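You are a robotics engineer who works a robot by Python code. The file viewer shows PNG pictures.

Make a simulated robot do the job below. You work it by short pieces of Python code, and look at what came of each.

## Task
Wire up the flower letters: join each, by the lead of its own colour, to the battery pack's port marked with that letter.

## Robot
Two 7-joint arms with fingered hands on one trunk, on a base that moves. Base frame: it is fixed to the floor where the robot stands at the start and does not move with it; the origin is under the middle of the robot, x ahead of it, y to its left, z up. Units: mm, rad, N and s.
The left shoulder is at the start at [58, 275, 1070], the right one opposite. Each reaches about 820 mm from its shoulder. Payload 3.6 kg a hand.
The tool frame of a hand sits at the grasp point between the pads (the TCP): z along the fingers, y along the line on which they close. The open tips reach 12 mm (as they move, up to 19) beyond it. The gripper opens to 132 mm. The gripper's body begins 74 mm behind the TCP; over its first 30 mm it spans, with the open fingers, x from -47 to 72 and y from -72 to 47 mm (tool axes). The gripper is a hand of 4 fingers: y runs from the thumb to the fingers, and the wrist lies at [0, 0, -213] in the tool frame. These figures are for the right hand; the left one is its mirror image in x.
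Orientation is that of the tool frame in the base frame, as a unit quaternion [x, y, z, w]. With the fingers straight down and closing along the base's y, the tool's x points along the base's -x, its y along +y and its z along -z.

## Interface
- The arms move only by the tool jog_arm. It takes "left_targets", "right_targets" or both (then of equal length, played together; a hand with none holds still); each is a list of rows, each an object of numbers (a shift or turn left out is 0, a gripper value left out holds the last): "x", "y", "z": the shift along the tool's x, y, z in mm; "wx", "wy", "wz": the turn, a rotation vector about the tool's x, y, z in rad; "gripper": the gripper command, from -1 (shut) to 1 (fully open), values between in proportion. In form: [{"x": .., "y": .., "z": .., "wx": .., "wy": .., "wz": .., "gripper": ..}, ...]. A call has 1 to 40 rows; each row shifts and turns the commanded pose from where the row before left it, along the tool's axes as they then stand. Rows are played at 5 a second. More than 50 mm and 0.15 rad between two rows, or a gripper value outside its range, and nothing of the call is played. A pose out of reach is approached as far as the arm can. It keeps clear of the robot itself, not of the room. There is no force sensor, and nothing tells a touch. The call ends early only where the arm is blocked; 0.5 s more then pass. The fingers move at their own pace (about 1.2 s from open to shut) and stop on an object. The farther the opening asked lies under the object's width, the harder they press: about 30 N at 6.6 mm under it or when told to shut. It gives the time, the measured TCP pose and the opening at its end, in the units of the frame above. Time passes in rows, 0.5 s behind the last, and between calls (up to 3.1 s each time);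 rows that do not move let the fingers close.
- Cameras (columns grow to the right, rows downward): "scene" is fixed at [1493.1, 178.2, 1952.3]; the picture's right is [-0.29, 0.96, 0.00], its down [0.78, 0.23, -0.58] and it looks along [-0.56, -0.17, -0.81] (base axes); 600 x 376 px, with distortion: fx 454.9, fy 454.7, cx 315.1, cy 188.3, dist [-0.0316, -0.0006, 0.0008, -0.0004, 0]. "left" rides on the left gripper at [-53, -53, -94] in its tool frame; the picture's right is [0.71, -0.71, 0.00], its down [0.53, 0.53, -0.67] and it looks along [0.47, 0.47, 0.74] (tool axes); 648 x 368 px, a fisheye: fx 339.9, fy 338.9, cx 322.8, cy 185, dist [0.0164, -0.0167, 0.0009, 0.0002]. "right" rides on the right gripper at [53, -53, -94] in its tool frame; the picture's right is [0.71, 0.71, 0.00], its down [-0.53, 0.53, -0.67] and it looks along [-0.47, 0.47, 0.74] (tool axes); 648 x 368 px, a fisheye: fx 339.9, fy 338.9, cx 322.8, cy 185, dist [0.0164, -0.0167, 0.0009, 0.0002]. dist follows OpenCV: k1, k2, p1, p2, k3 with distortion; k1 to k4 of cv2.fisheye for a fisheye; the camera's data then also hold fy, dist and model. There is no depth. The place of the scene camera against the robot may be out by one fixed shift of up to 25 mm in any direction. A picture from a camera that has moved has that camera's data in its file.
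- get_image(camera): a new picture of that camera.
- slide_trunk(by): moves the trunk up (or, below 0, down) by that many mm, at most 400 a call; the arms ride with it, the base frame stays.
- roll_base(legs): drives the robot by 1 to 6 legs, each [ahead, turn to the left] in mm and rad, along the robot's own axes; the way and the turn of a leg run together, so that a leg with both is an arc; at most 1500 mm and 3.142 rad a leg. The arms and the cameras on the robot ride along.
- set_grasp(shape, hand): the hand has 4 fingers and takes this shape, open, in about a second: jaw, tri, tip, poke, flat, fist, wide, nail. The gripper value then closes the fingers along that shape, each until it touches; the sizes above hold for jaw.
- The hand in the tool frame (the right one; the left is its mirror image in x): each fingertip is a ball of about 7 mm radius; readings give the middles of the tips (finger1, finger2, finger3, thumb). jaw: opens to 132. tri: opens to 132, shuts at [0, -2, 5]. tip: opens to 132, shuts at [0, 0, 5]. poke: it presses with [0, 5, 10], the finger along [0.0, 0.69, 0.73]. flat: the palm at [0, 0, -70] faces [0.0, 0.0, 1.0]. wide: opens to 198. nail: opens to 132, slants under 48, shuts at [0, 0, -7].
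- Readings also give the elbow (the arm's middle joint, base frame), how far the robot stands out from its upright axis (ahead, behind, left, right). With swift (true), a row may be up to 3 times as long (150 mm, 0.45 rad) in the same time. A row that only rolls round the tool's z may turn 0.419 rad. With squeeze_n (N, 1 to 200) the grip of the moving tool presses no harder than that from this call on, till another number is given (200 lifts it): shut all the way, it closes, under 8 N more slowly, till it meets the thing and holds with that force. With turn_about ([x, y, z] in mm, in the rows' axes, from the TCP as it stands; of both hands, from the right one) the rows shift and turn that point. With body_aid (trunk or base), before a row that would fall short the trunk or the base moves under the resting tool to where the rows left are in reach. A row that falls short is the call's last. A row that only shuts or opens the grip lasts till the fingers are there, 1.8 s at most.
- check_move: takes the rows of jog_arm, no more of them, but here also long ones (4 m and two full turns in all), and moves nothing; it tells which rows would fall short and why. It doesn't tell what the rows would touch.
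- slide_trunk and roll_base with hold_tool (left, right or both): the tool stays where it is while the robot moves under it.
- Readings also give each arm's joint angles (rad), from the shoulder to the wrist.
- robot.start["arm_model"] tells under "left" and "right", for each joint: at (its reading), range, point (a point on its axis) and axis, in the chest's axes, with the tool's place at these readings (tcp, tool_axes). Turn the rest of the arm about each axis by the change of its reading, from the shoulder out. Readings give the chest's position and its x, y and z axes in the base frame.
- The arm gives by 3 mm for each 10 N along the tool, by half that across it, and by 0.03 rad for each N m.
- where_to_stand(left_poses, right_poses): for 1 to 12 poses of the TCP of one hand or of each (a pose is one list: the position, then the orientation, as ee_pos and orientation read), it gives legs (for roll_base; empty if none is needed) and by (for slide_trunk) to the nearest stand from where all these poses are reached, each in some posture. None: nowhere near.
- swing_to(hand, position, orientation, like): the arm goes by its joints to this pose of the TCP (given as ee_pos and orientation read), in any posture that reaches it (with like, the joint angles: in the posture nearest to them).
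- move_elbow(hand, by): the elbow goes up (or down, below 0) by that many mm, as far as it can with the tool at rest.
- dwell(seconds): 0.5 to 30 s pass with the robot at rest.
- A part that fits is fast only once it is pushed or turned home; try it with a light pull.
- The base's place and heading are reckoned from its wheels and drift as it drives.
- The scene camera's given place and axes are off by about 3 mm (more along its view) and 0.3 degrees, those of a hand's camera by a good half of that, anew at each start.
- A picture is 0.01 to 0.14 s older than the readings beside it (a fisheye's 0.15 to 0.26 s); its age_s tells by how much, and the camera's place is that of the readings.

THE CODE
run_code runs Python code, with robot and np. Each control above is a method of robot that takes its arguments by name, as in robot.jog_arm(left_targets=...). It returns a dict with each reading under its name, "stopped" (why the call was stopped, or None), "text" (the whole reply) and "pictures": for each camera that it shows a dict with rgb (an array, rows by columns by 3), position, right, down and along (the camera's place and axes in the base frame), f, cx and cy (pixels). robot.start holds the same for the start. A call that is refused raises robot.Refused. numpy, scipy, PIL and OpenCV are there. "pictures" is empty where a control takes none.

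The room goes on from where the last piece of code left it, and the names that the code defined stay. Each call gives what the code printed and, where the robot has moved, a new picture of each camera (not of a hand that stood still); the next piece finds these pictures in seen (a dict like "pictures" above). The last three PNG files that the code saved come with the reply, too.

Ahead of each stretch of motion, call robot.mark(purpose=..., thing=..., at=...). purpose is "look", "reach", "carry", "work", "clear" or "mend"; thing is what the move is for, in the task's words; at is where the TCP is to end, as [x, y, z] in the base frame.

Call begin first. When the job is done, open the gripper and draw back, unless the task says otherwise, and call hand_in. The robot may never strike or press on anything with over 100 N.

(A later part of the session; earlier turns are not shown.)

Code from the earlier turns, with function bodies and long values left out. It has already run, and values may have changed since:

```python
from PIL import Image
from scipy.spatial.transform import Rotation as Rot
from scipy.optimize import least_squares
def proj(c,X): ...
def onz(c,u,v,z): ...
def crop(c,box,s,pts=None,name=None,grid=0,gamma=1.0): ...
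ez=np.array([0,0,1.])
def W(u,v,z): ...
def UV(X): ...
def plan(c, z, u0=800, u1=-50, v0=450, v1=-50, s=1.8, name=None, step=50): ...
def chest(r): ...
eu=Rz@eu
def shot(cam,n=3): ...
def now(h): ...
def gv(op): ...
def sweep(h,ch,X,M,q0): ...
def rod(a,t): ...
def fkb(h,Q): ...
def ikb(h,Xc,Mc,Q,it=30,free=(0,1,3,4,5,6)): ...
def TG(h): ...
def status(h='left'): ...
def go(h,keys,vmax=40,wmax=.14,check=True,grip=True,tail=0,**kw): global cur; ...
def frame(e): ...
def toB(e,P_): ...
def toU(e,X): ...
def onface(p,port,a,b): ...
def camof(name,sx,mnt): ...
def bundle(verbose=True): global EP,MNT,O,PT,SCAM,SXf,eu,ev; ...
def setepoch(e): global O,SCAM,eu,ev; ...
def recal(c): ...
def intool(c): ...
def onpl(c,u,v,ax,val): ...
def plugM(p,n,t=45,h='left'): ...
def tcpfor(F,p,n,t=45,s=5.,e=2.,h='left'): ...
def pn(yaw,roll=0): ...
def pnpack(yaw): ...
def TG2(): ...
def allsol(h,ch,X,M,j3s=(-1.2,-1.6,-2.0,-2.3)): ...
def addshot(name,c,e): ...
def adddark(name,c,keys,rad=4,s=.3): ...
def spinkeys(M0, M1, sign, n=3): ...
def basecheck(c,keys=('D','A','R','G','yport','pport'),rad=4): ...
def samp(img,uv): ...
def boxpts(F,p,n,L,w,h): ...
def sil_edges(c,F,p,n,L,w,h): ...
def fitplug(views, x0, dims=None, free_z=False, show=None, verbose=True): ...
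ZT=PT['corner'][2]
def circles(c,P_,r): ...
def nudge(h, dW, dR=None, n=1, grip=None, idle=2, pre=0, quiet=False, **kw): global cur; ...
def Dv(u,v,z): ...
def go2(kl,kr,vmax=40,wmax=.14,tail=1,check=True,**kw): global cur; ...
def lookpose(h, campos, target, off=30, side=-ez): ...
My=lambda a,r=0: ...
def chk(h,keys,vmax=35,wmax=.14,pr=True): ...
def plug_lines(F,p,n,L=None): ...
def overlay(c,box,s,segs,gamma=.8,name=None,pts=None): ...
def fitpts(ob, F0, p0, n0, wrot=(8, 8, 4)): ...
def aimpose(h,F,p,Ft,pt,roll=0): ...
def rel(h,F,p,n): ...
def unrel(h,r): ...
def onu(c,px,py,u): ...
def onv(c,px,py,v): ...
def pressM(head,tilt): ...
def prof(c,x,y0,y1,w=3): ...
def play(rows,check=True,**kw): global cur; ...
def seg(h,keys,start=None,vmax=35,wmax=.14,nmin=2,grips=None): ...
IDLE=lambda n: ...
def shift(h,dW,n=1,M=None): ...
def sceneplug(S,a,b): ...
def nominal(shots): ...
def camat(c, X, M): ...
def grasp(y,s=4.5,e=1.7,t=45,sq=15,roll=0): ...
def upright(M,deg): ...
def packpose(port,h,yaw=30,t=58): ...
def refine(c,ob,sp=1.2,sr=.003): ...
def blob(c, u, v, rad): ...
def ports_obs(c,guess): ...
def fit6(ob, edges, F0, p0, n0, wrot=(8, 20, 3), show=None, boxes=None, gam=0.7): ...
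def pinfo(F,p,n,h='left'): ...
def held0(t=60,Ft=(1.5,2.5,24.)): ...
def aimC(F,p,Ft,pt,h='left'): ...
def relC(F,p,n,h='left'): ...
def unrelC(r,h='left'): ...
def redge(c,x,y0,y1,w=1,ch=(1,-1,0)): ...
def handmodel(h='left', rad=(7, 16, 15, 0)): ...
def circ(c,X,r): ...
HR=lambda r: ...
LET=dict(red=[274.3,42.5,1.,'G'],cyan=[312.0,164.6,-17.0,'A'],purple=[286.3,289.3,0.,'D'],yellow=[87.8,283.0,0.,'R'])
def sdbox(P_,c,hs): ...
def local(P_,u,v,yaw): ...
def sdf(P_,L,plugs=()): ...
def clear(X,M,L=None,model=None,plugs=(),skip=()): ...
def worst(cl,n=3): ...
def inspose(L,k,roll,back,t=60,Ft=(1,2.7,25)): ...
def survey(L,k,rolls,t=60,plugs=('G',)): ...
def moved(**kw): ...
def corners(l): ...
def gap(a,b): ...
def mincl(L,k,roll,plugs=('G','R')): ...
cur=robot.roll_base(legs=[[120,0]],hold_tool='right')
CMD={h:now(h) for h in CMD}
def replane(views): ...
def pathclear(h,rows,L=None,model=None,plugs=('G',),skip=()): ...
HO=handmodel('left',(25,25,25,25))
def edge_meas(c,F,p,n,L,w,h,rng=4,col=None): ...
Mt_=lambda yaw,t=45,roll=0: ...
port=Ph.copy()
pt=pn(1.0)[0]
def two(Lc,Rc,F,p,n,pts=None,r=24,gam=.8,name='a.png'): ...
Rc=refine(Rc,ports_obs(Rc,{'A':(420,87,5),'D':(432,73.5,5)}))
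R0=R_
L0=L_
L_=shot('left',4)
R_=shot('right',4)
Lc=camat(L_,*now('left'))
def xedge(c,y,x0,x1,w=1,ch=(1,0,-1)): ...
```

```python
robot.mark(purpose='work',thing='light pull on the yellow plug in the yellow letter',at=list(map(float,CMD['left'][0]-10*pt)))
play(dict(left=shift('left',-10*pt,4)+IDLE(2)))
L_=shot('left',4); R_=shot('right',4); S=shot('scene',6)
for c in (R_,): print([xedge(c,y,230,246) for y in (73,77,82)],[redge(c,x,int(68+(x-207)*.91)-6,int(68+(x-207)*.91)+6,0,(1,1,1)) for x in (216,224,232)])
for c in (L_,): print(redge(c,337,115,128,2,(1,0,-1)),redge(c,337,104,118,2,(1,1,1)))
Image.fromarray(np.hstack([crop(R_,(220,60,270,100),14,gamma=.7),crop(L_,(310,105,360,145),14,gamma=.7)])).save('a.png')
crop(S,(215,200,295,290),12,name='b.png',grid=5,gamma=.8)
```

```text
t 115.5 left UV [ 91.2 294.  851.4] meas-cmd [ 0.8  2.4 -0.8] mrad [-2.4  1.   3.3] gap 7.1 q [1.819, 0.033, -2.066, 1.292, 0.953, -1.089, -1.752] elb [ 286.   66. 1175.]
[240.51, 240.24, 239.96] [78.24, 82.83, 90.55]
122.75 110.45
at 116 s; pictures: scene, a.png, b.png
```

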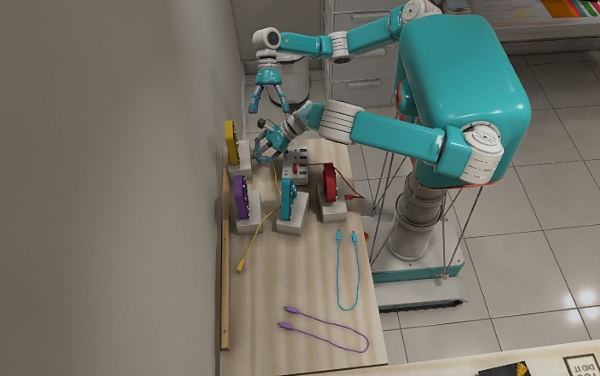

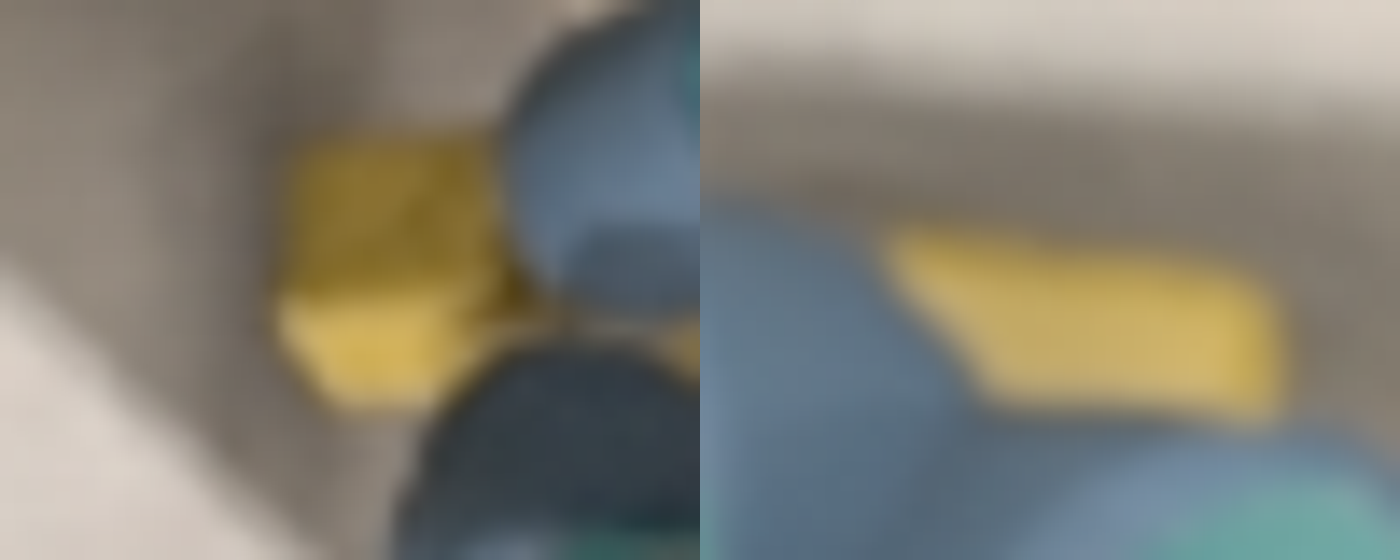

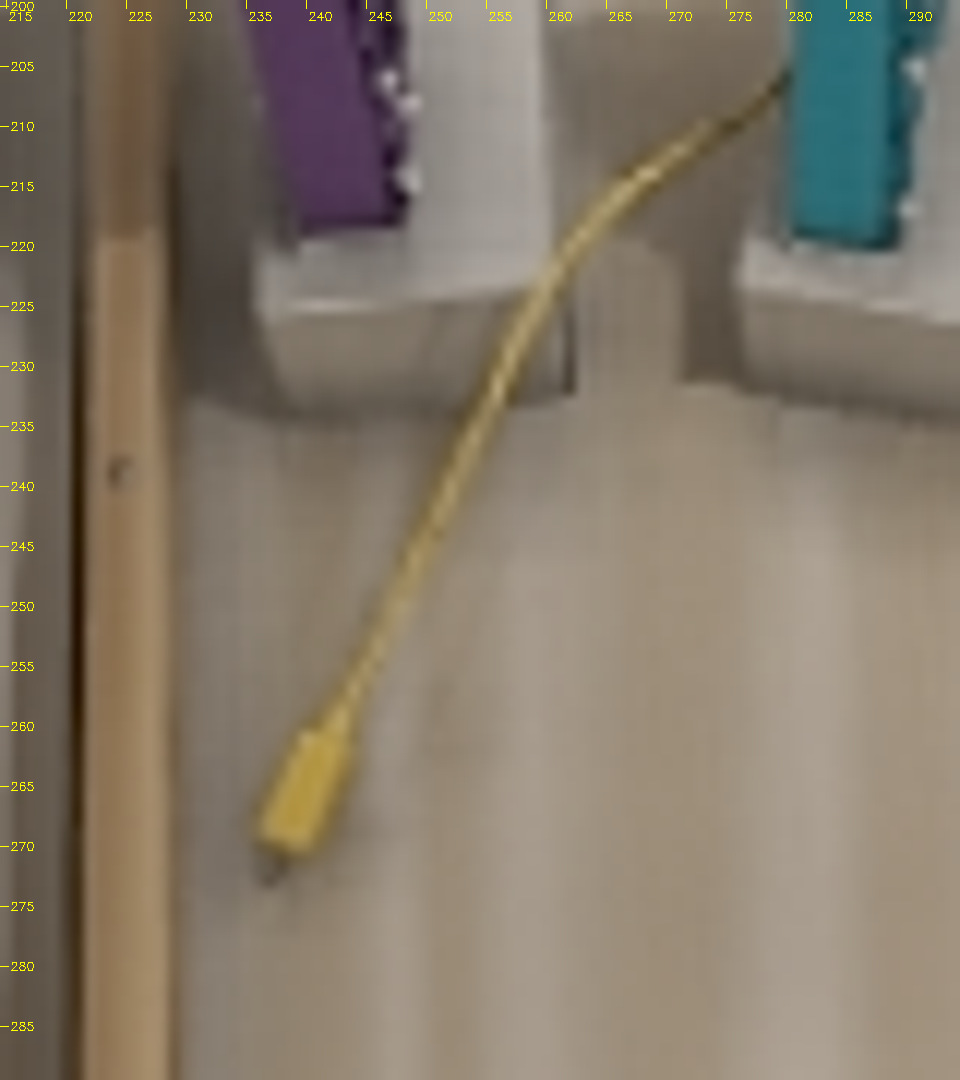

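```python
f,yw=sceneplug(S,(238.2,270.3),(241.9,260.4)); print(f,yw)
HO_=HO
for t in (45,55,65,75):
  for roll in (-40,-30,-20,0,20,30,40):
    Xg,Mg=tcpfor(W(*f,ZT+5.5),*pn(yw,roll),t=t,s=5,e=1.7)
    print(t,roll,UV(Xg-213*Mg[:,2]).round(),worst(clear(Xg,Mg,model=HO,plugs=('G',),skip=('table',)),3),clear(Xg,Mg,model=HO)['table'])
plan(S,ZT+5,700,0,420,-20,2,name='a.png')
```

```text
[457.3 356.5] 70.20304823223155
45 -40 [266. 400. 932.] [(-47.3, 'wall', 72), (-15.5, 'rail', 54), (-3.0, 'purple', 72)] (-18.0, 39)
45 -30 [274. 378. 949.] [(-25.2, 'purple', 72), (-25.1, 'wall', 72), (-15.3, 'rail', 54)] (-14.1, 39)
45 -20 [282. 354. 961.] [(-49.7, 'purple', 72), (-9.8, 'rail', 53), (-1.8, 'wall', 73)] (-9.8, 39)
45 0 [302. 300. 971.] [(-41.1, 'purple', 72), (-0.0, 'rail', 52), (8.6, 'purple plinth', 49)] (-3.5, 17)
45 20 [321. 247. 961.] [(-34.0, 'cyan', 72), (8.5, 'rail', 39), (11.3, 'purple', 50)] (-9.8, 22)
45 30 [330. 223. 949.] [(-47.8, 'cyan', 72), (10.6, 'rail', 39), (18.0, 'purple', 50)] (-14.1, 22)
45 40 [338. 201. 932.] [(-51.4, 'cyan', 72), (12.8, 'rail', 35), (15.4, 'cyan plinth', 70)] (-18.0, 22)
55 -40 [247. 375. 911.] [(-33.6, 'wall', 73), (-28.6, 'purple', 72), (-18.2, 'purple plinth', 68)] (-22.6, 44)
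55 -30 [254. 356. 925.] [(-47.1, 'purple', 72), (-15.0, 'purple plinth', 68), (-13.9, 'wall', 73)] (-17.1, 44)
55 -20 [261. 336. 935.] [(-67.5, 'purple', 72), (-16.3, 'purple plinth', 50), (-9.0, 'rail', 53)] (-12.9, 39)
55 0 [277. 292. 943.] [(-32.3, 'purple', 72), (-5.8, 'purple plinth', 50), (2.7, 'rail', 52)] (-4.3, 18)
55 20 [293. 247. 935.] [(-29.3, 'cyan', 72), (-0.9, 'purple plinth', 50), (-0.8, 'purple', 50)] (-12.9, 22)
55 30 [300. 227. 925.] [(-50.9, 'cyan', 72), (0.1, 'purple plinth', 50), (4.8, 'purple', 50)] (-17.1, 27)
55 40 [307. 208. 911.] [(-70.5, 'cyan', 72), (-3.9, 'cyan plinth', 70), (0.6, 'purple plinth', 50)] (-22.6, 27)
65 -40 [234. 348. 887.] [(-54.3, 'purple', 72), (-34.5, 'purple plinth', 68), (-20.6, 'wall', 73)] (-28.3, 44)
65 -30 [239. 334. 897.] [(-61.1, 'purple', 72), (-28.6, 'purple plinth', 68), (-11.6, 'rail', 53)] (-23.6, 44)
65 -20 [245. 318. 905.] [(-59.2, 'purple', 72), (-25.6, 'purple plinth', 50), (-7.0, 'rail', 53)] (-18.3, 44)
65 0 [257. 284. 912.] [(-27.2, 'purple', 69), (-22.7, 'purple plinth', 50), (4.9, 'rail', 44)] (-7.4, 22)
65 20 [270. 250. 905.] [(-19.4, 'cyan', 72), (-18.1, 'purple plinth', 50), (-10.0, 'purple', 50)] (-18.3, 27)
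65 30 [275. 235. 897.] [(-36.1, 'cyan', 72), (-17.0, 'purple plinth', 69), (-12.0, 'cyan plinth', 72)] (-23.6, 27)
65 40 [280. 221. 887.] [(-51.2, 'cyan', 72), (-23.9, 'cyan plinth', 72), (-14.1, 'purple plinth', 50)] (-28.3, 27)
75 -40 [228. 322. 860.] [(-50.6, 'purple plinth', 72), (-49.3, 'purple', 72), (-16.5, 'rail', 55)] (-27.9, 42)
75 -30 [231. 313. 867.] [(-51.0, 'purple', 72), (-43.6, 'purple plinth', 72), (-10.8, 'rail', 54)] (-29.9, 44)
75 -20 [235. 302. 872.] [(-42.7, 'purple', 72), (-40.1, 'purple plinth', 68), (-5.3, 'rail', 53)] (-25.2, 44)
75 0 [243. 279. 877.] [(-35.3, 'purple plinth', 68), (-24.7, 'purple', 68), (4.8, 'rail', 44)] (-14.0, 27)
75 20 [251. 257. 872.] [(-34.8, 'purple plinth', 69), (-14.5, 'cyan plinth', 72), (-12.3, 'purple', 68)] (-25.2, 27)
75 30 [255. 246. 867.] [(-29.3, 'purple plinth', 69), (-26.8, 'cyan plinth', 72), (-19.4, 'cyan', 72)] (-29.9, 27)
75 40 [258. 237. 860.] [(-39.0, 'cyan plinth', 72), (-29.5, 'cyan', 72), (-26.1, 'purple plinth', 68)] (-27.9, 25)
at 116 s; pictures: a.png
```

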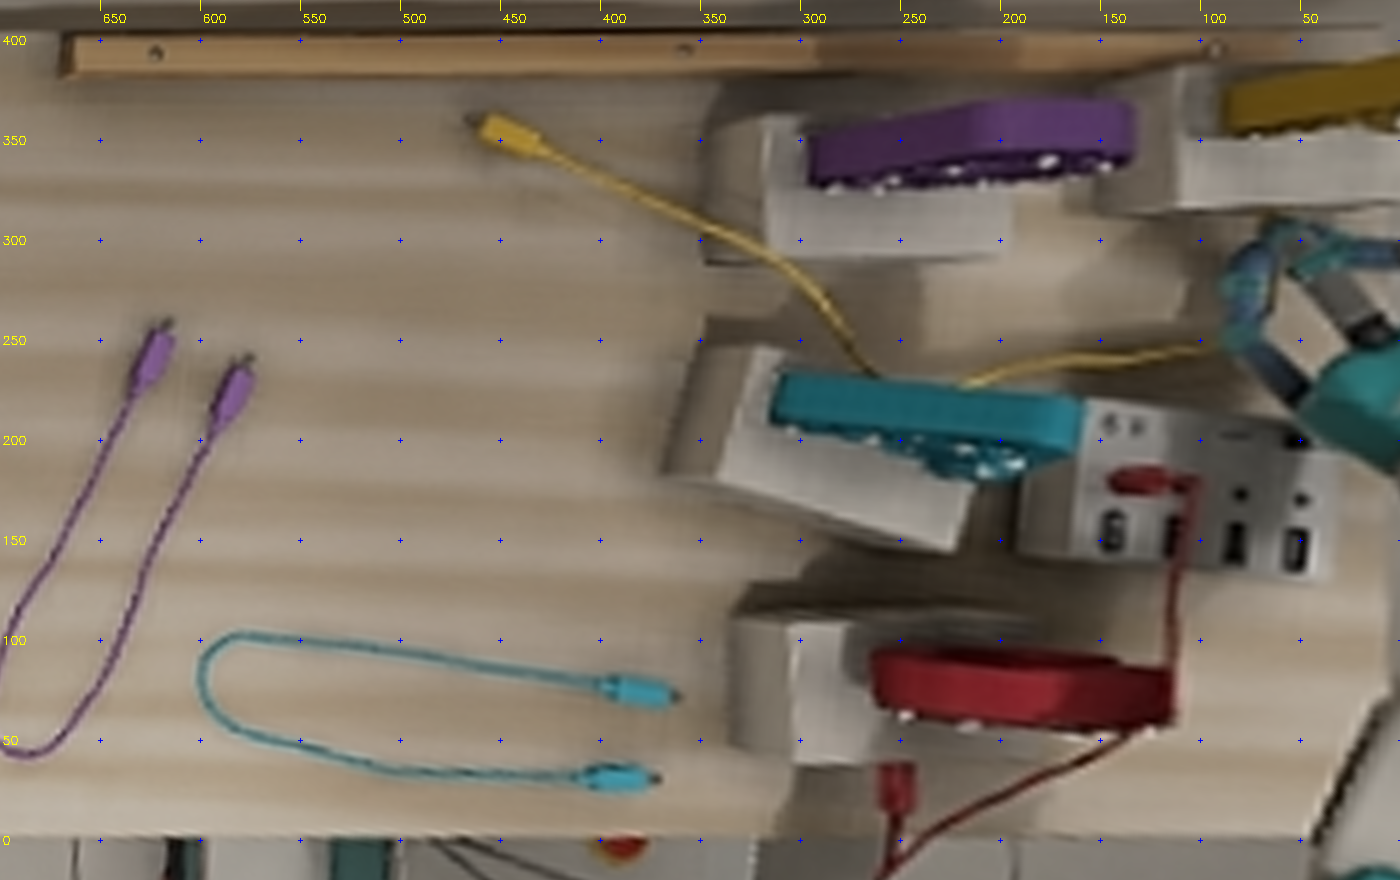

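```python
H32=handmodel('left',(23,23,23,23))
print(np.abs(HO[:,:2]).max(0),HO[0])
for t in (10,15,20):
  for roll in (0,5,10):
   for dy in (0,-10):
    Xg,Mg=tcpfor(W(*f,ZT+5.5),*pn(yw+dy,roll),t=t,s=6,e=2.5)
    cl=clear(Xg,Mg,model=H32,plugs=('G',))
    print(t,roll,dy,UV(Xg-213*Mg[:,2]).round(),worst(cl,4))
for tg in [(480,325,30),(475,320,25),(470,320,20),(485,320,35)]:
    Xg,Mg=tcpfor(W(*tg[:2],ZT+5.5),*pn(tg[2]),t=45,s=5,e=1.7); print(tg,worst(clear(Xg,Mg,model=HO,plugs=('G',),skip=('table',)),3))
print(robot.start['arm_model']['left'])
```

```text
[62. 62.] [-25.    0.    5.    7.4]
10 0 0 [ 415.  341. 1025.] [(-10.8, 'rail', 56), (0.1, 'table', 17), (6.2, 'wall', 61), (31.8, 'purple', 72)]
10 0 -10 [ 419.  334. 1025.] [(-10.8, 'rail', 56), (0.1, 'table', 17), (5.5, 'wall', 61), (34.7, 'purple', 72)]
10 5 0 [ 422.  323. 1025.] [(-8.8, 'rail', 56), (-1.4, 'table', 17), (10.1, 'wall', 61), (37.2, 'purple', 72)]
10 5 -10 [ 428.  318. 1025.] [(-8.8, 'rail', 56), (-1.4, 'table', 17), (9.1, 'wall', 61), (42.9, 'purple', 72)]
10 10 0 [ 428.  306. 1022.] [(-6.0, 'rail', 56), (-2.8, 'table', 17), (14.3, 'wall', 61), (42.7, 'purple', 72)]
10 10 -10 [ 438.  301. 1022.] [(-6.6, 'rail', 56), (-2.8, 'table', 17), (13.0, 'wall', 61), (48.5, 'purple plinth', 44)]
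15 0 0 [ 398.  335. 1022.] [(-7.9, 'rail', 56), (-0.2, 'table', 17), (7.5, 'wall', 61), (15.1, 'purple', 72)]
15 0 -10 [ 402.  325. 1022.] [(-7.9, 'rail', 56), (-0.2, 'table', 17), (7.5, 'wall', 61), (19.0, 'purple', 72)]
15 5 0 [ 404.  317. 1022.] [(-5.7, 'rail', 56), (-1.6, 'table', 17), (11.8, 'wall', 61), (20.1, 'purple', 72)]
15 5 -10 [ 412.  309. 1022.] [(-6.0, 'rail', 55), (-1.6, 'table', 17), (11.4, 'wall', 61), (27.2, 'purple', 72)]
15 10 0 [ 410.  300. 1019.] [(-3.2, 'rail', 55), (-3.1, 'table', 17), (16.2, 'wall', 61), (26.4, 'purple', 72)]
15 10 -10 [ 421.  292. 1019.] [(-3.8, 'rail', 55), (-3.1, 'table', 17), (15.5, 'wall', 61), (37.5, 'purple', 72)]
20 0 0 [ 380.  329. 1018.] [(-6.7, 'rail', 55), (-1.8, 'purple', 72), (-0.5, 'table', 17), (9.0, 'wall', 61)]
20 0 -10 [ 386.  316. 1018.] [(-6.7, 'rail', 55), (-0.5, 'table', 17), (3.0, 'purple', 72), (9.6, 'wall', 61)]
20 5 0 [ 387.  311. 1017.] [(-3.8, 'rail', 55), (-1.9, 'table', 17), (3.1, 'purple', 72), (13.5, 'wall', 61)]
20 5 -10 [ 395.  300. 1017.] [(-3.9, 'rail', 55), (-1.9, 'table', 17), (12.5, 'purple', 72), (13.7, 'wall', 61)]
20 10 0 [ 393.  294. 1015.] [(-3.3, 'table', 17), (-1.2, 'rail', 54), (10.8, 'purple', 72), (18.2, 'wall', 61)]
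20 10 -10 [ 405.  284. 1015.] [(-3.3, 'table', 17), (-1.5, 'rail', 54), (18.1, 'wall', 61), (24.4, 'purple', 72)]
(480, 325, 30) [(18.3, 'cyan', 72), (39.6, 'rail', 52), (49.4, 'cyan plinth', 50)]
(475, 320, 25) [(28.8, 'cyan', 72), (46.1, 'rail', 52), (48.4, 'cyan plinth', 50)]
(470, 320, 20) [(38.2, 'cyan', 72), (47.6, 'rail', 52), (49.2, 'cyan plinth', 50)]
(485, 320, 35) [(11.0, 'cyan', 72), (43.2, 'rail', 53), (48.5, 'cyan plinth', 50)]
{'at': [1.80467, 0.81961, -1.0074, 1.31685, -1.37741, 1.98898, -0.6065], 'range': [[-1.15192, 2.96706], [-0.40143, 2.56563], [-2.56563, 2.56563], [0.03491, 2.51327], [-2.86234, 2.86234], [-2.00713, 2.00713], [-3.00197, 3.00197]], 'point': [[18.8, 214.6, 1.4], [38.3, 275.3, 25.1], [117.3, 314.1, 56.9], [309.9, 379.0, 142.0], [376.6, 328.0, 189.9], [472.0, 180.9, 277.3], [476.3, 180.9, 222.5]], 'axis': [[0.0003, -0.9553, -0.2955], [-0.2327, -0.2875, 0.9291], [-0.8441, -0.4149, -0.3397], [0.4547, -0.218, -0.8635], [-0.4871, 0.7508, -0.4461], [0.8191, 0.5699, 0.0649], [-0.079, 0.0, 0.9969]], 'slides': [False, False, False, False, False, False, False], 'tcp': [488.8, 180.9, 65.1], 'tool_axes': [[-0.9969, 0.0, -0.079], [0.0, 1.0, 0.0], [0.079, 0.0, -0.9969]]}
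at 116 s; pictures: none, as the robot has not moved
```

```python
X,M=now('left'); Wp=X-213*M[:,2]; El=np.array(cur['left_elbow']); fa=(El-Wp)/np.linalg.norm(El-Wp); print(np.linalg.norm(El-Wp))
segs=[circ(S,Wp,58),circ(S,X-170*M[:,2],38),circ(S,X-145*M[:,2],33),circ(S,Wp+fa*110,58),circ(S,Wp+fa*200,58)]
v1=overlay(S,(240,80,380,180),8,segs,.8)
Xr,Mr=now('right'); Wr=Xr-213*Mr[:,2]; Er=np.array(cur['right_elbow']); fr=(Er-Wr)/np.linalg.norm(Er-Wr)
v2=overlay(S,(230,10,370,110),8,[circ(S,Wr,58),circ(S,Xr-170*Mr[:,2],38),circ(S,Wr+fr*110,58),circ(S,Wr+fr*200,58)],.8)
Image.fromarray(np.vstack([v1,v2])).save('a.png')
crop(R_,(0,0,648,368),2,name='b.png',gamma=.8)
```

```text
291.4739279762437
at 116 s; pictures: a.png, b.png
```

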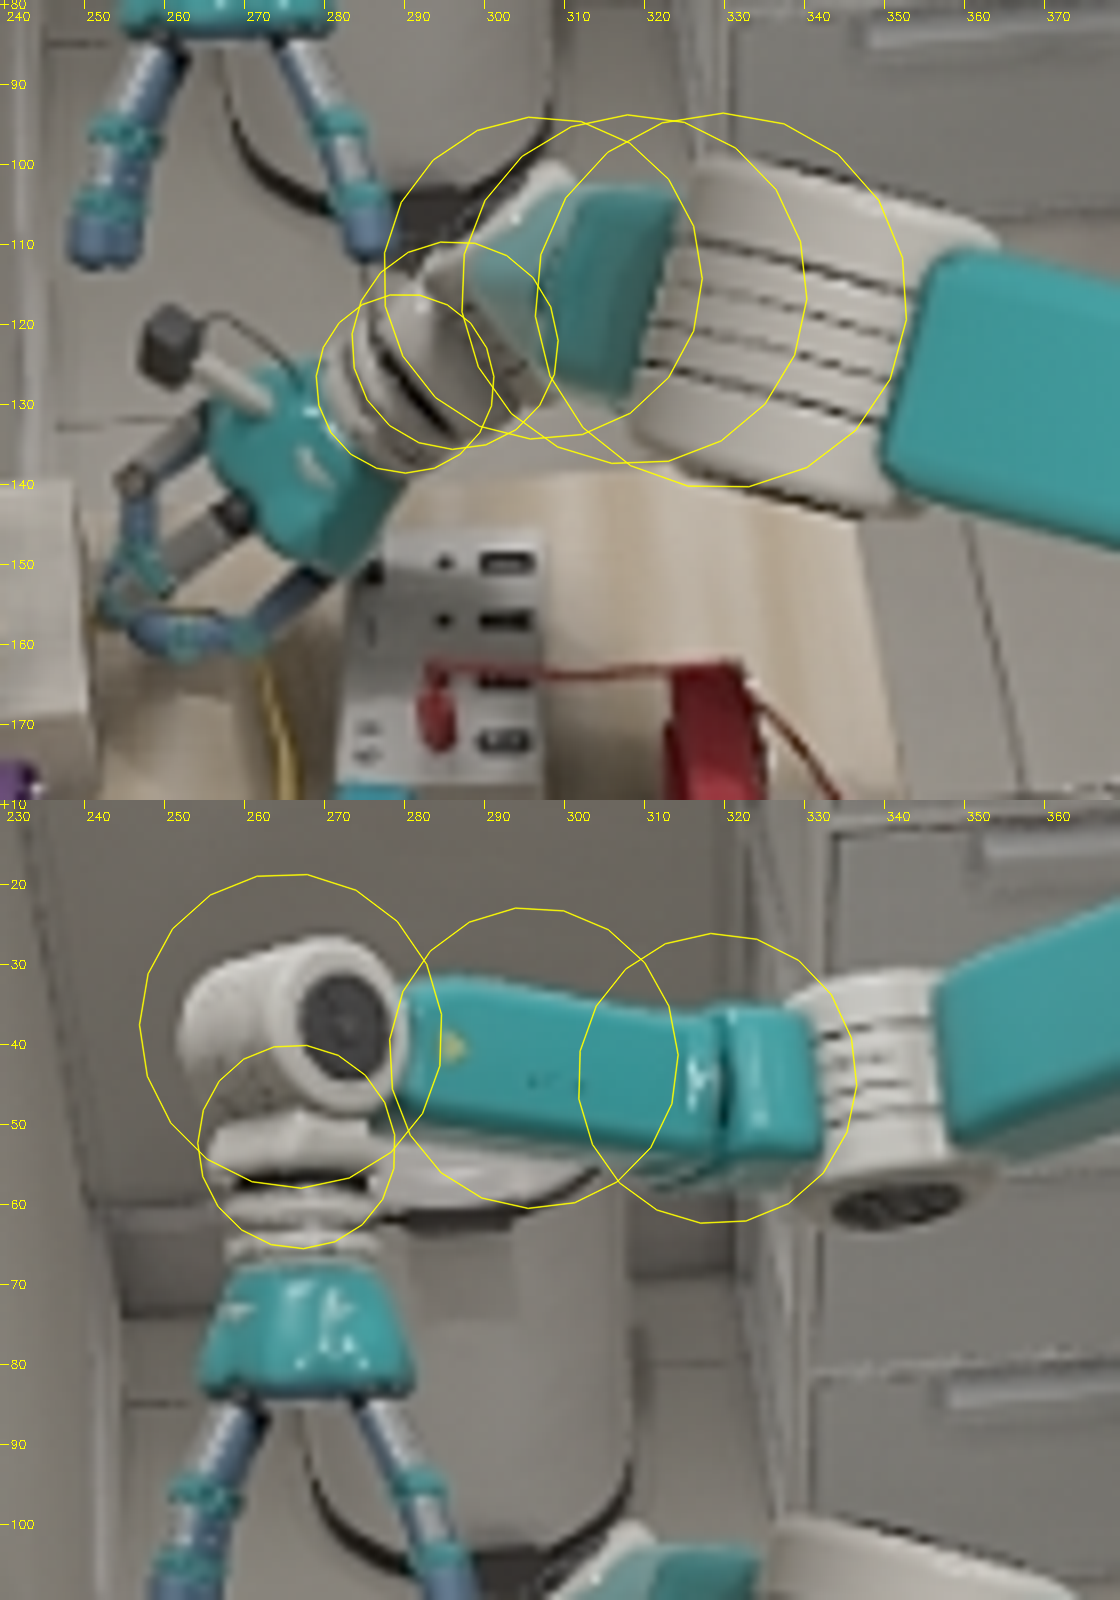

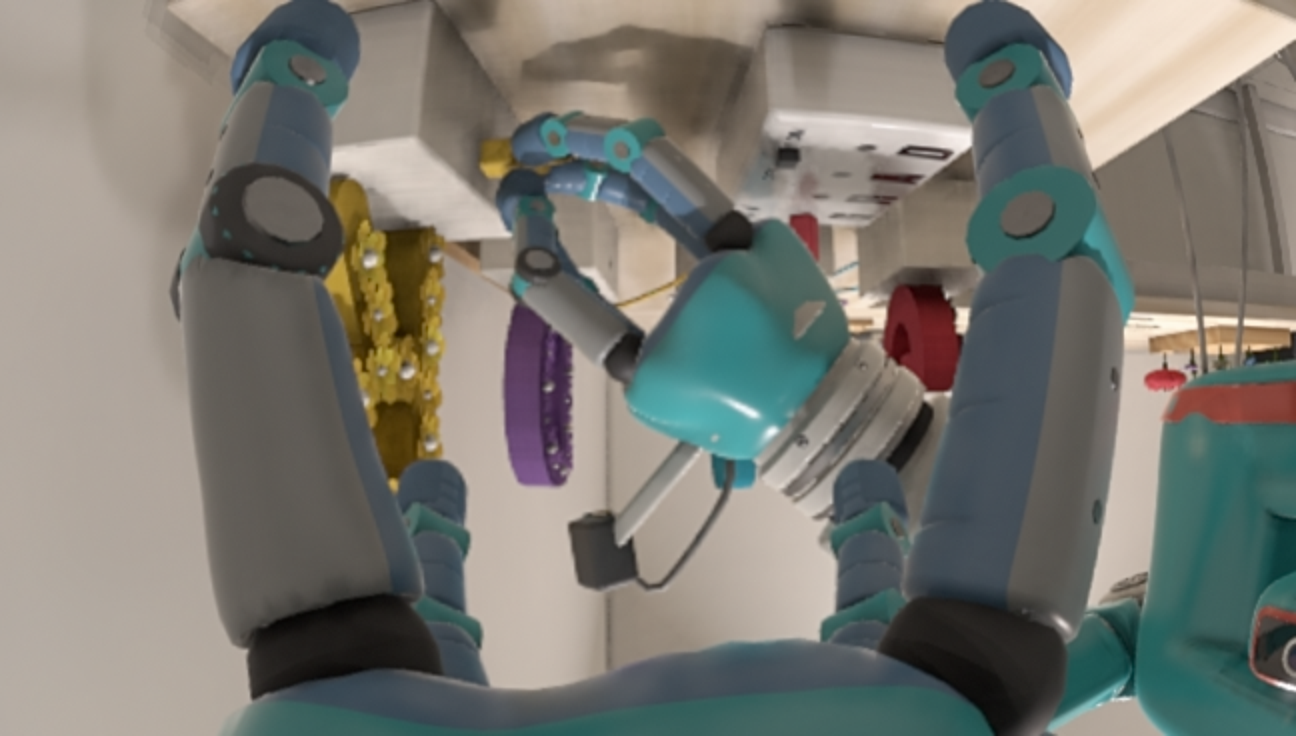

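```python
def armpts(X,M,El):
    Wp=X-213*M[:,2]; fa=(El-Wp)/np.linalg.norm(El-Wp); ax=np.cross(fa,M[:,2]); ax/=np.linalg.norm(ax); b=np.cross(ax,fa); P=[]
    for h_ in (-47,-24,0,24,47):
        for t in np.linspace(0,2*np.pi,20,endpoint=False): P.append(Wp+h_*ax+35*(np.cos(t)*fa+np.sin(t)*b))
    for h_ in (-47,47):
        P.append(Wp+h_*ax)
        for t in np.linspace(0,2*np.pi,10,endpoint=False): P.append(Wp+h_*ax+18*(np.cos(t)*fa+np.sin(t)*b))
    for d in np.arange(20,200,12):
        for h_ in (-47,-24,0,24,47):
            for w in (-35,-17,0,17,35):
                if abs(h_)==47 or abs(w)==35: P.append(Wp+d*fa+h_*ax+w*b)
    return np.array(P)
def armclear(X,M,El,L=None):
    o=sdf(UV(armpts(X,M,El)),L or LET); return sorted((round(float(v.min()),1),k) for k,v in o.items())[:2]
ch=chest(cur)
H34=handmodel('left',(24,24,24,24)); H34=H34[~((H34[:,2]==-213))]
for t,roll,dy in [(36,8,12),(40,8,12),(40,6,10),(42,8,8),(40,10,5),(38,5,10),(45,8,8),(36,8,6),(40,4,14)]:
    Xg,Mg=tcpfor(W(*f,ZT+5.5),*pn(yw-dy,roll),t=t,s=5.5,e=2.5)
    sol=allsol('left',ch,Xg,Mg,(-1.6,-2.0,-2.3))
    print(t,roll,dy,UV(Xg-213*Mg[:,2]).round(),worst(clear(Xg,Mg,model=H34),4))
    for q_,el in sol: print('    ',q_.round(2),el,armclear(Xg,Mg,W(*el)))
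```

```text
36 8 12 [354. 262. 991.] [(-4.1, 'table', 17), (3.1, 'rail', 52), (14.8, 'purple', 71), (24.9, 'wall', 61)]
     [ 1.4  0.7 -1.6  1.3 -2.2  1.3  1.4] [ 530.   65. 1108.] [(5.4, 'cyan'), (17.5, 'purple')]
     [ 1.6  0.7 -2.   1.3 -2.   1.1  1.5] [ 501.   78. 1160.] [(3.6, 'cyan'), (16.6, 'purple')]
     [ 1.7  0.6 -2.3  1.3 -1.8  0.9  1.6] [ 464.   85. 1191.] [(2.6, 'cyan'), (16.7, 'purple')]
40 8 12 [343. 256. 982.] [(-4.3, 'table', 17), (4.4, 'rail', 52), (12.6, 'purple', 71), (25.5, 'purple plinth', 49)]
     [ 1.3  0.7 -1.6  1.3 -2.3  1.3  1.4] [ 525.   66. 1102.] [(-5.8, 'cyan'), (11.9, 'purple')]
     [ 1.6  0.7 -2.   1.3 -2.1  1.1  1.6] [ 494.   80. 1154.] [(-6.1, 'cyan'), (7.0, 'purple')]
     [ 1.7  0.6 -2.3  1.3 -1.9  1.   1.6] [ 457.   86. 1187.] [(-5.0, 'cyan'), (3.1, 'purple')]
40 6 10 [336. 266. 983.] [(-3.7, 'table', 17), (3.3, 'purple', 71), (3.3, 'rail', 52), (23.3, 'purple plinth', 49)]
     [ 1.3  0.7 -1.6  1.2 -2.3  1.4  1.4] [ 514.   70. 1101.] [(-1.5, 'cyan'), (8.9, 'purple')]
     [ 1.6  0.6 -2.   1.2 -2.   1.2  1.5] [ 484.   83. 1151.] [(-1.3, 'cyan'), (5.3, 'purple')]
     [ 1.7  0.5 -2.3  1.2 -1.8  1.   1.6] [ 448.   88. 1182.] [(0.5, 'cyan'), (2.7, 'purple')]
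42 8 8 [330. 262. 977.] [(-4.4, 'table', 17), (3.5, 'purple', 71), (4.6, 'rail', 52), (20.6, 'purple plinth', 49)]
     [ 1.3  0.7 -1.6  1.2 -2.3  1.4  1.4] [ 511.   70. 1097.] [(-6.5, 'cyan'), (3.5, 'purple')]
     [ 1.6  0.6 -2.   1.2 -2.   1.2  1.6] [ 481.   83. 1148.] [(-5.7, 'cyan'), (-2.7, 'purple')]
     [ 1.7  0.5 -2.3  1.2 -1.8  1.   1.7] [ 445.   89. 1179.] [(-5.9, 'cyan'), (-2.5, 'purple')]
40 10 5 [334. 265. 981.] [(-4.9, 'table', 17), (2.5, 'purple', 71), (4.7, 'rail', 52), (23.5, 'purple plinth', 49)]
     [ 1.3  0.7 -1.6  1.2 -2.3  1.4  1.5] [ 512.   70. 1100.] [(-2.1, 'cyan'), (6.6, 'purple')]
     [ 1.6  0.6 -2.   1.2 -2.   1.2  1.6] [ 482.   83. 1150.] [(-1.2, 'cyan'), (2.2, 'purple')]
     [ 1.7  0.5 -2.3  1.2 -1.8  1.   1.7] [ 446.   88. 1180.] [(-1.6, 'cyan'), (1.1, 'purple')]
38 5 10 [340. 271. 988.] [(-3.3, 'table', 17), (1.7, 'purple', 71), (2.3, 'rail', 52), (22.5, 'wall', 61)]
     [ 1.4  0.7 -1.6  1.2 -2.2  1.4  1.3] [ 513.   70. 1104.] [(4.6, 'purple'), (5.8, 'cyan')]
     [ 1.6  0.6 -2.   1.2 -1.9  1.1  1.4] [ 485.   83. 1153.] [(5.3, 'purple'), (6.5, 'cyan')]
     [ 1.7  0.5 -2.3  1.2 -1.7  1.   1.5] [ 450.   88. 1183.] [(5.4, 'purple'), (6.4, 'cyan')]
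45 8 8 [322. 259. 970.] [(-4.5, 'table', 17), (3.7, 'purple', 71), (5.7, 'rail', 52), (16.1, 'purple plinth', 49)]
     [ 1.3  0.7 -1.6  1.2 -2.4  1.4  1.5] [ 505.   71. 1092.] [(-13.3, 'cyan'), (0.4, 'purple')]
     [ 1.5  0.6 -2.   1.2 -2.1  1.2  1.6] [ 475.   85. 1143.] [(-13.5, 'cyan'), (-0.3, 'purple')]
     [ 1.7  0.5 -2.3  1.2 -1.9  1.1  1.7] [ 439.   90. 1174.] [(-12.9, 'cyan'), (-0.4, 'purple')]
36 8 6 [345. 273. 991.] [(-4.1, 'table', 17), (2.7, 'rail', 52), (2.8, 'purple', 71), (23.3, 'wall', 61)]
     [ 1.4  0.7 -1.6  1.2 -2.2  1.3  1.4] [ 516.   70. 1106.] [(7.0, 'purple'), (10.7, 'cyan')]
     [ 1.6  0.6 -2.   1.2 -1.9  1.1  1.5] [ 487.   82. 1155.] [(3.3, 'purple'), (10.9, 'cyan')]
     [ 1.7  0.6 -2.3  1.2 -1.7  0.9  1.6] [ 452.   87. 1185.] [(4.8, 'purple'), (10.4, 'cyan')]
40 4 14 [339. 263. 983.] [(-3.1, 'table', 17), (2.8, 'rail', 52), (6.8, 'purple', 71), (23.8, 'purple plinth', 49)]
     [ 1.3  0.7 -1.6  1.3 -2.3  1.4  1.3] [ 518.   68. 1102.] [(-1.0, 'cyan'), (11.0, 'purple')]
     [ 1.6  0.7 -2.   1.3 -2.   1.2  1.4] [ 488.   82. 1153.] [(-1.6, 'cyan'), (7.4, 'purple')]
     [ 1.7  0.6 -2.3  1.3 -1.8  1.   1.5] [ 452.   87. 1184.] [(-3.6, 'cyan'), (3.0, 'purple')]
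at 116 s; pictures: none, as the robot has not moved
```

```python
LET['yellow'][:3]=[89.9,312.0,2.0]
Xg,Mg=tcpfor(W(*f,ZT+5.5),*pn(yw-11,6),t=38,s=5,e=2.3); Xp=Xg-6*Mg[:,2]+26*ez+3*Dv(.3,-1,0)
X0,M0=CMD['left']; X0=X0+2.5*pt
r0=shift('left',2.5*pt)+[dict(gripper=gv(34))]
keys=[(X0+Dv(0,-8,30),M0),(W(110,268,960),Mt_(15,38)),(W(200,268,1010),Mt_(30,28)),(W(360,285,1005),Mt_(48,28)),(W(440,325,930),Mt_(57,35,4)),(Xp,Mg)]
r1=seg('left',keys,start=(X0,M0),vmax=42)
rows=r0+r1+IDLE(2)
pathclear('left',rows,model=H34,plugs=('G',),skip=('yellow plinth',))
def armpath(h,rows,L=None,j3=None,every=1):
    X,M=CMD[h]; ch=chest(cur); Q=np.array([cur[h+'_joint angles']],float); best=[]; qs=[]
    for i,r in enumerate(rows):
        X=X+M@np.array([r.get(k,0) for k in 'xyz']); M=M@Rot.from_rotvec([r.get(k,0) for k in ('wx','wy','wz')]).as_matrix()
        Q,e,P_=ikb(h,(ch[1].T@(X-ch[0]))[None],(ch[1].T@M)[None],Q,12); El=ch[0]+ch[1]@P_[0][3]; best.append((*armclear(X,M,El,L)[0],i)); qs.append(Q[0].copy())
    qs=np.array(qs); print('arm',sorted(best)[:2],'q min',qs.min(0).round(2),'max',qs.max(0).round(2))
armpath('left',rows)
play(dict(left=rows),check='only')
```

```text
left 20 [(9.4, 'purple', 'row', 17, 'sph', 71), (15.8, 'cyan', 'row', 10, 'sph', 22), (21.0, 'pack', 'row', 0, 'sph', 29), (22.5, 'rail', 'row', 17, 'sph', 34)]
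arm [(11.8, 'cyan', 17), (11.8, 'cyan', 18)] q min [ 1.7  0.  -2.1  1.3  1.  -1.2 -2.1] max [ 2.2  0.8 -2.1  1.6  1.8 -1.  -1.6]
ok 20
at 116 s; pictures: scene
```

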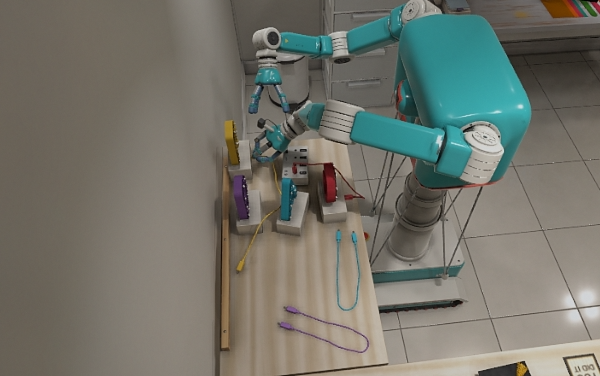

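```python
r0=shift('left',2.5*pt)+[dict(gripper=gv(30))]
r1[3]['gripper']=gv(36)
robot.mark(purpose='clear',thing='yellow plug in the yellow letter',at=list(map(float,keys[1][0])))
rows=r0+r1+IDLE(2)
robot.mark(purpose='reach',thing='second plug of the yellow lead',at=list(map(float,Xp)))
play(dict(left=rows))
L_=shot('left',5); R_=shot('right',4); S=shot('scene',5)
Lc=camat(L_,*CMD['left'])
y=fitplug([Lc],[*f,yw,ZT+5.5],show='a.png')
Image.fromarray(np.hstack([crop(R_,(210,50,410,270),4,gamma=.8),crop(S,(200,110,400,330),4,gamma=.8)])).save('b.png')
```

```text
t 120.4 left UV [444.7 342.8 848.3] meas-cmd [ 0.1 -0.2 -2.5] mrad [-2.2 -2.6  4.4] gap 36.4 q [1.651, 0.684, -2.047, 1.342, 1.215, -1.148, -1.641] elb [ 489.   81. 1184.]
fit [482.9 365.4  63.9 805.9] rms px 0.0 [0]
at 120 s; pictures: scene, left, a.png, b.png
```

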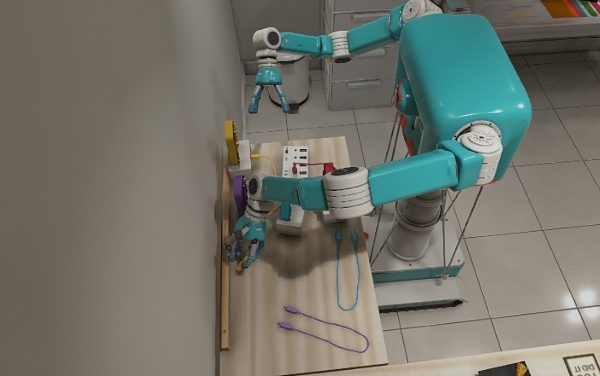

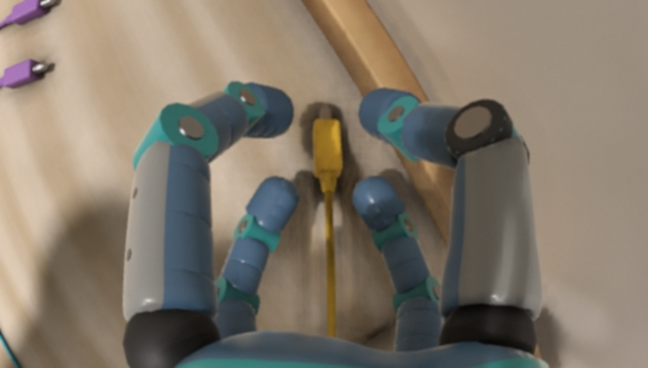

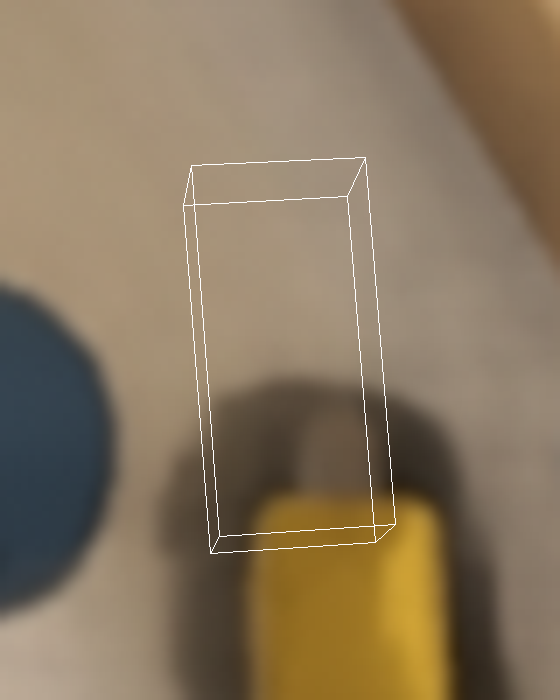

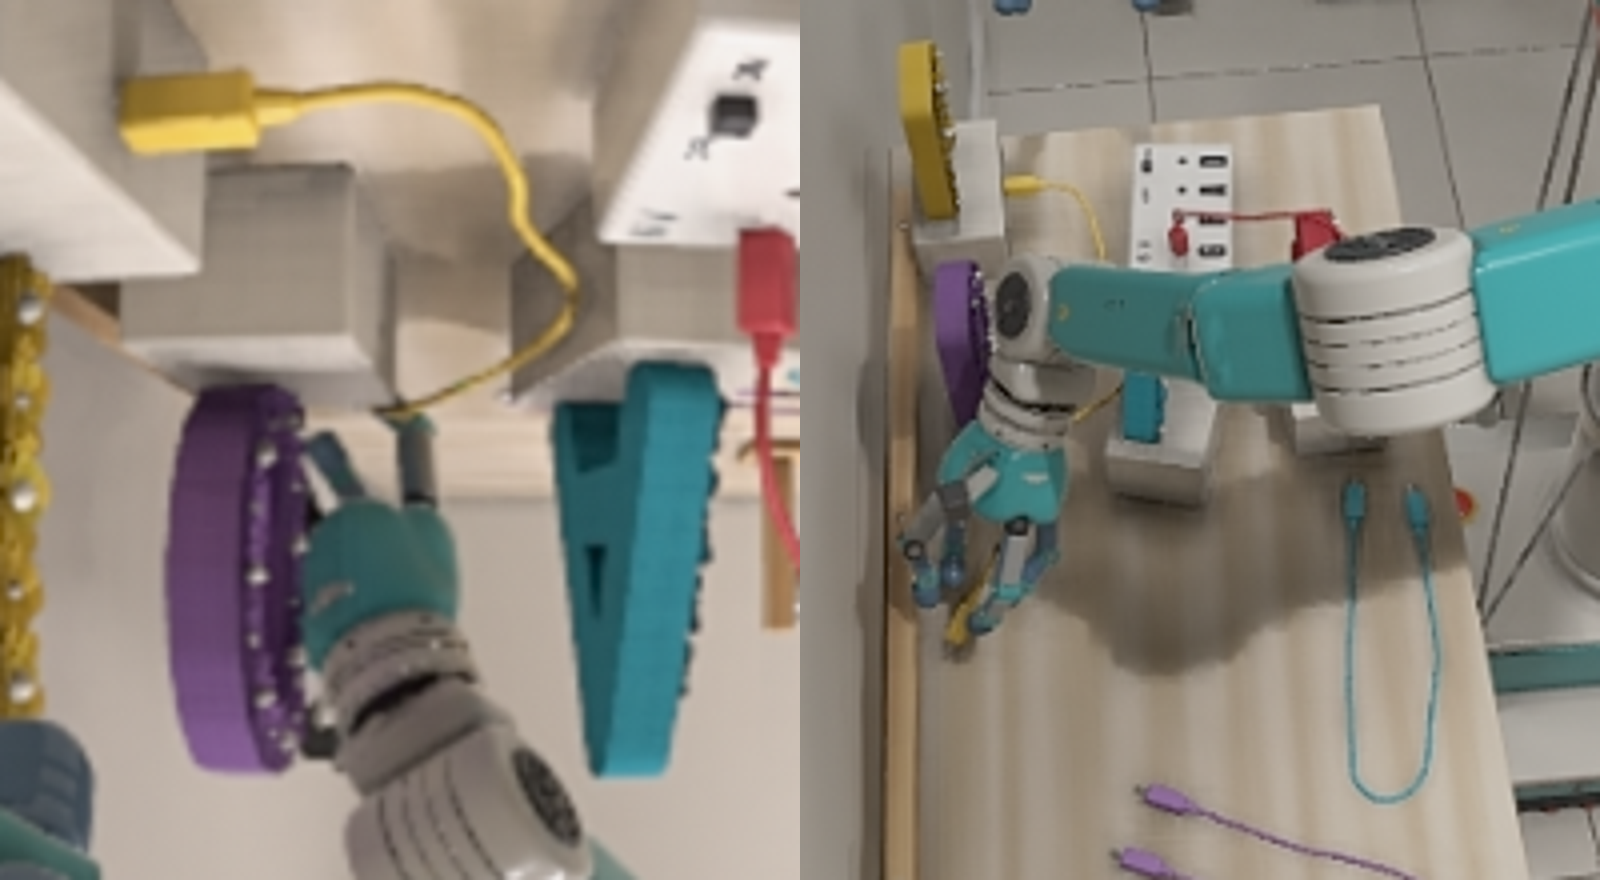

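```python
a_=UV(onz(Lc,327.3,119,ZT+11)); b_=UV(onz(Lc,329,169,ZT+11)); print(a_,b_,np.linalg.norm(a_-b_)); yw2=np.degrees(np.arctan2(*(a_-b_)[:2])); print(yw2)
F0=W(a_[0],a_[1],ZT+5.5); p0,n0=pn(yw2)
Image.fromarray(np.hstack([overlay(Lc,(295,95,365,215),9,plug_lines(F0,p0,n0),.7),crop(Lc,(295,95,365,215),9,grid=10,gamma=.7)])).save('a.png')
```

```text
[460.2 358.  811.4] [439.6 346.8 811.4] 23.442030478200603
61.40982738327895
at 120 s; pictures: a.png
```

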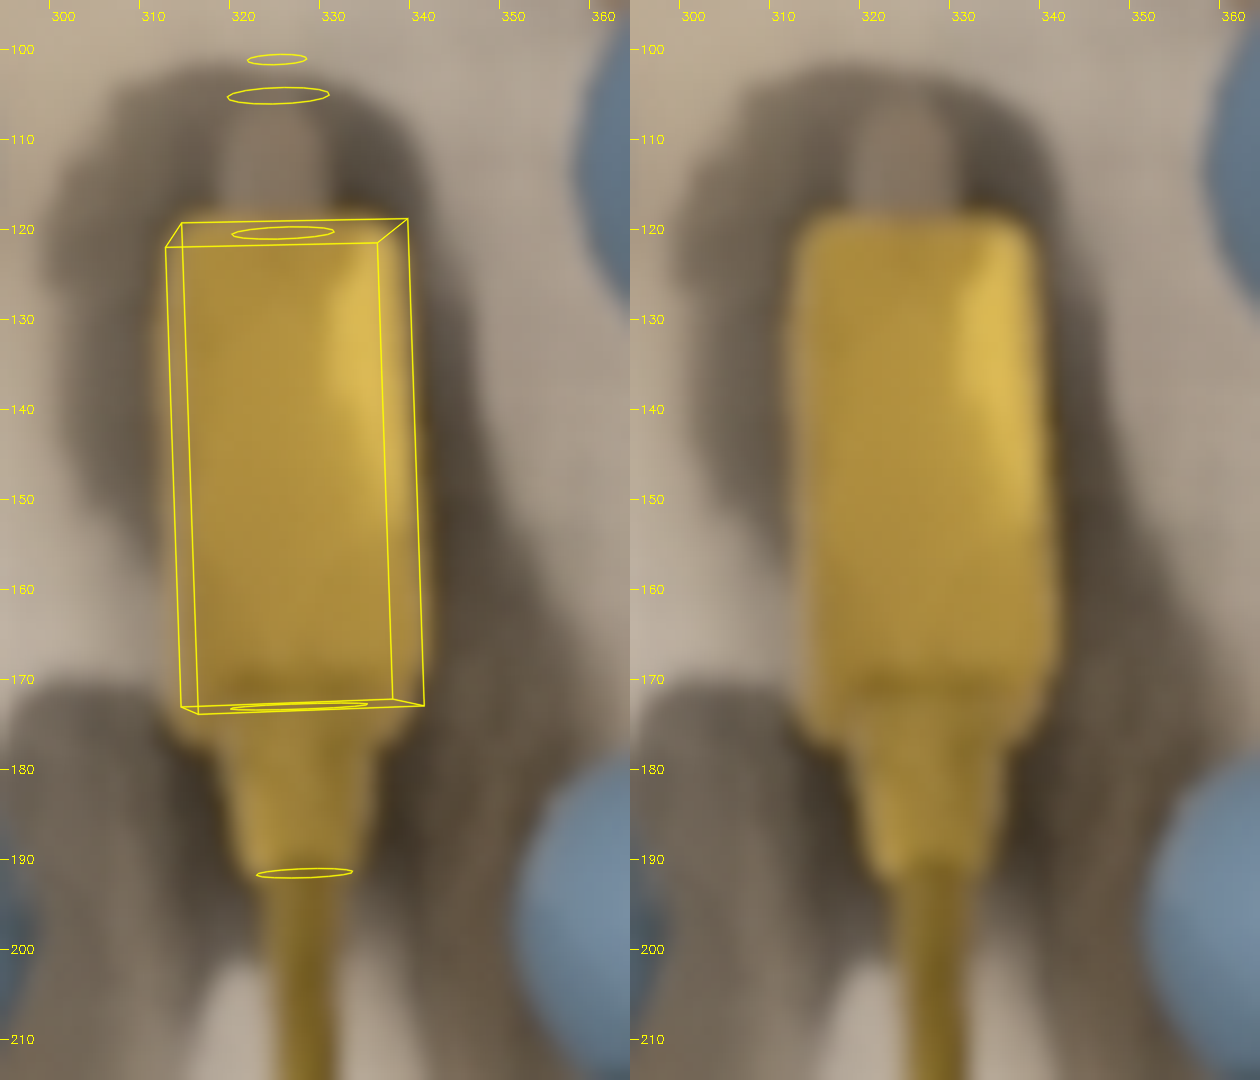

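```python
def pitched(x):
    u,v,yaw,pit=x; p,n=pn(yaw); a=np.radians(pit); p2=np.cos(a)*p-np.sin(a)*n; n2=np.sin(a)*p+np.cos(a)*n
    z=ZT+max(5.3*np.cos(a),2.75+7.8*np.sin(a)); return W(u,v,z),p2,n2
obs=[((10.3,0,0),324.8,104,1.),((0,0,5.3),326,118.3,.5),((-25.5,0,5.3),328,170.5,.7),((-25.5,0,-5.3),326,178,.7),((-34.5,0,0),327.7,192.5,1.),((-12,5.9,-5),312.2,150,(.5,50)),((-12,-5.9,5),340.8,145,(.5,50))]
def res(x):
    F,p,n=pitched(x); Bm=np.c_[p,np.cross(n,p),n]
    return np.concatenate([(proj(Lc,F+Bm@np.array(q,float))[0]-(u,v))/np.array(s) for q,u,v,s in obs])
ff=least_squares(res,[460,358,61,15]); print(ff.x,ff.fun.round(1))
F,p,n=pitched(ff.x)
Image.fromarray(np.hstack([overlay(Lc,(295,95,365,215),9,plug_lines(F,p,n),.7),overlay(S,(220,245,260,285),27,plug_lines(F,p,n),.7)])).save('a.png')
for t in (45,48,52):
  for roll in (0,3,6):
    r_=np.radians(roll); n_=np.cos(r_)*n+np.sin(r_)*np.cross(n,p)
    Xg,Mg=tcpfor(F,p,n_,t=t,s=5,e=.5); sol=allsol('left',chest(cur),Xg,Mg,(-2.05,))
    print(t,roll,UV(Xg),worst(clear(Xg,Mg,model=H34),3),armclear(Xg,Mg,W(*sol[0][1])))
```

```text
[459.1 356.9  59.3  19.3] [-0.4  0.9  0.7  0.6  0.5 -0.4 -0.3 -1.3  0.   0.3  1.   0.  -1.6 -0. ]
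45 0 [450.8 352.  823.1] [(-3.6, 'rail', 53), (3.5, 'table', 17), (11.1, 'wall', 61)] [(7.3, 'purple'), (49.8, 'wall')]
45 3 [451.2 351.4 823.1] [(-2.2, 'rail', 53), (2.7, 'table', 17), (13.6, 'wall', 61)] [(14.0, 'purple'), (53.4, 'cyan')]
45 6 [451.5 350.8 823.1] [(-0.7, 'rail', 53), (1.8, 'table', 17), (16.1, 'wall', 61)] [(21.7, 'purple'), (50.4, 'cyan')]
48 0 [450.4 351.7 823.6] [(-2.4, 'rail', 53), (3.3, 'table', 17), (6.5, 'purple', 71)] [(7.1, 'purple'), (44.4, 'cyan')]
48 3 [450.7 351.1 823.6] [(-1.0, 'rail', 52), (2.5, 'table', 17), (11.0, 'purple', 71)] [(15.4, 'purple'), (41.6, 'cyan')]
48 6 [451.1 350.5 823.6] [(0.2, 'rail', 52), (1.6, 'table', 17), (15.9, 'purple', 71)] [(21.3, 'purple'), (38.9, 'cyan')]
52 0 [449.7 351.3 824.2] [(-1.2, 'purple', 71), (-1.1, 'rail', 52), (3.1, 'table', 17)] [(1.8, 'purple'), (30.1, 'cyan')]
52 3 [450.1 350.7 824.2] [(0.2, 'rail', 52), (2.2, 'table', 17), (3.8, 'purple', 71)] [(7.3, 'purple'), (29.7, 'cyan')]
52 6 [450.4 350.1 824.2] [(1.4, 'table', 17), (1.5, 'rail', 52), (9.0, 'purple', 71)] [(15.1, 'purple'), (25.8, 'cyan')]
at 120 s; pictures: a.png
```

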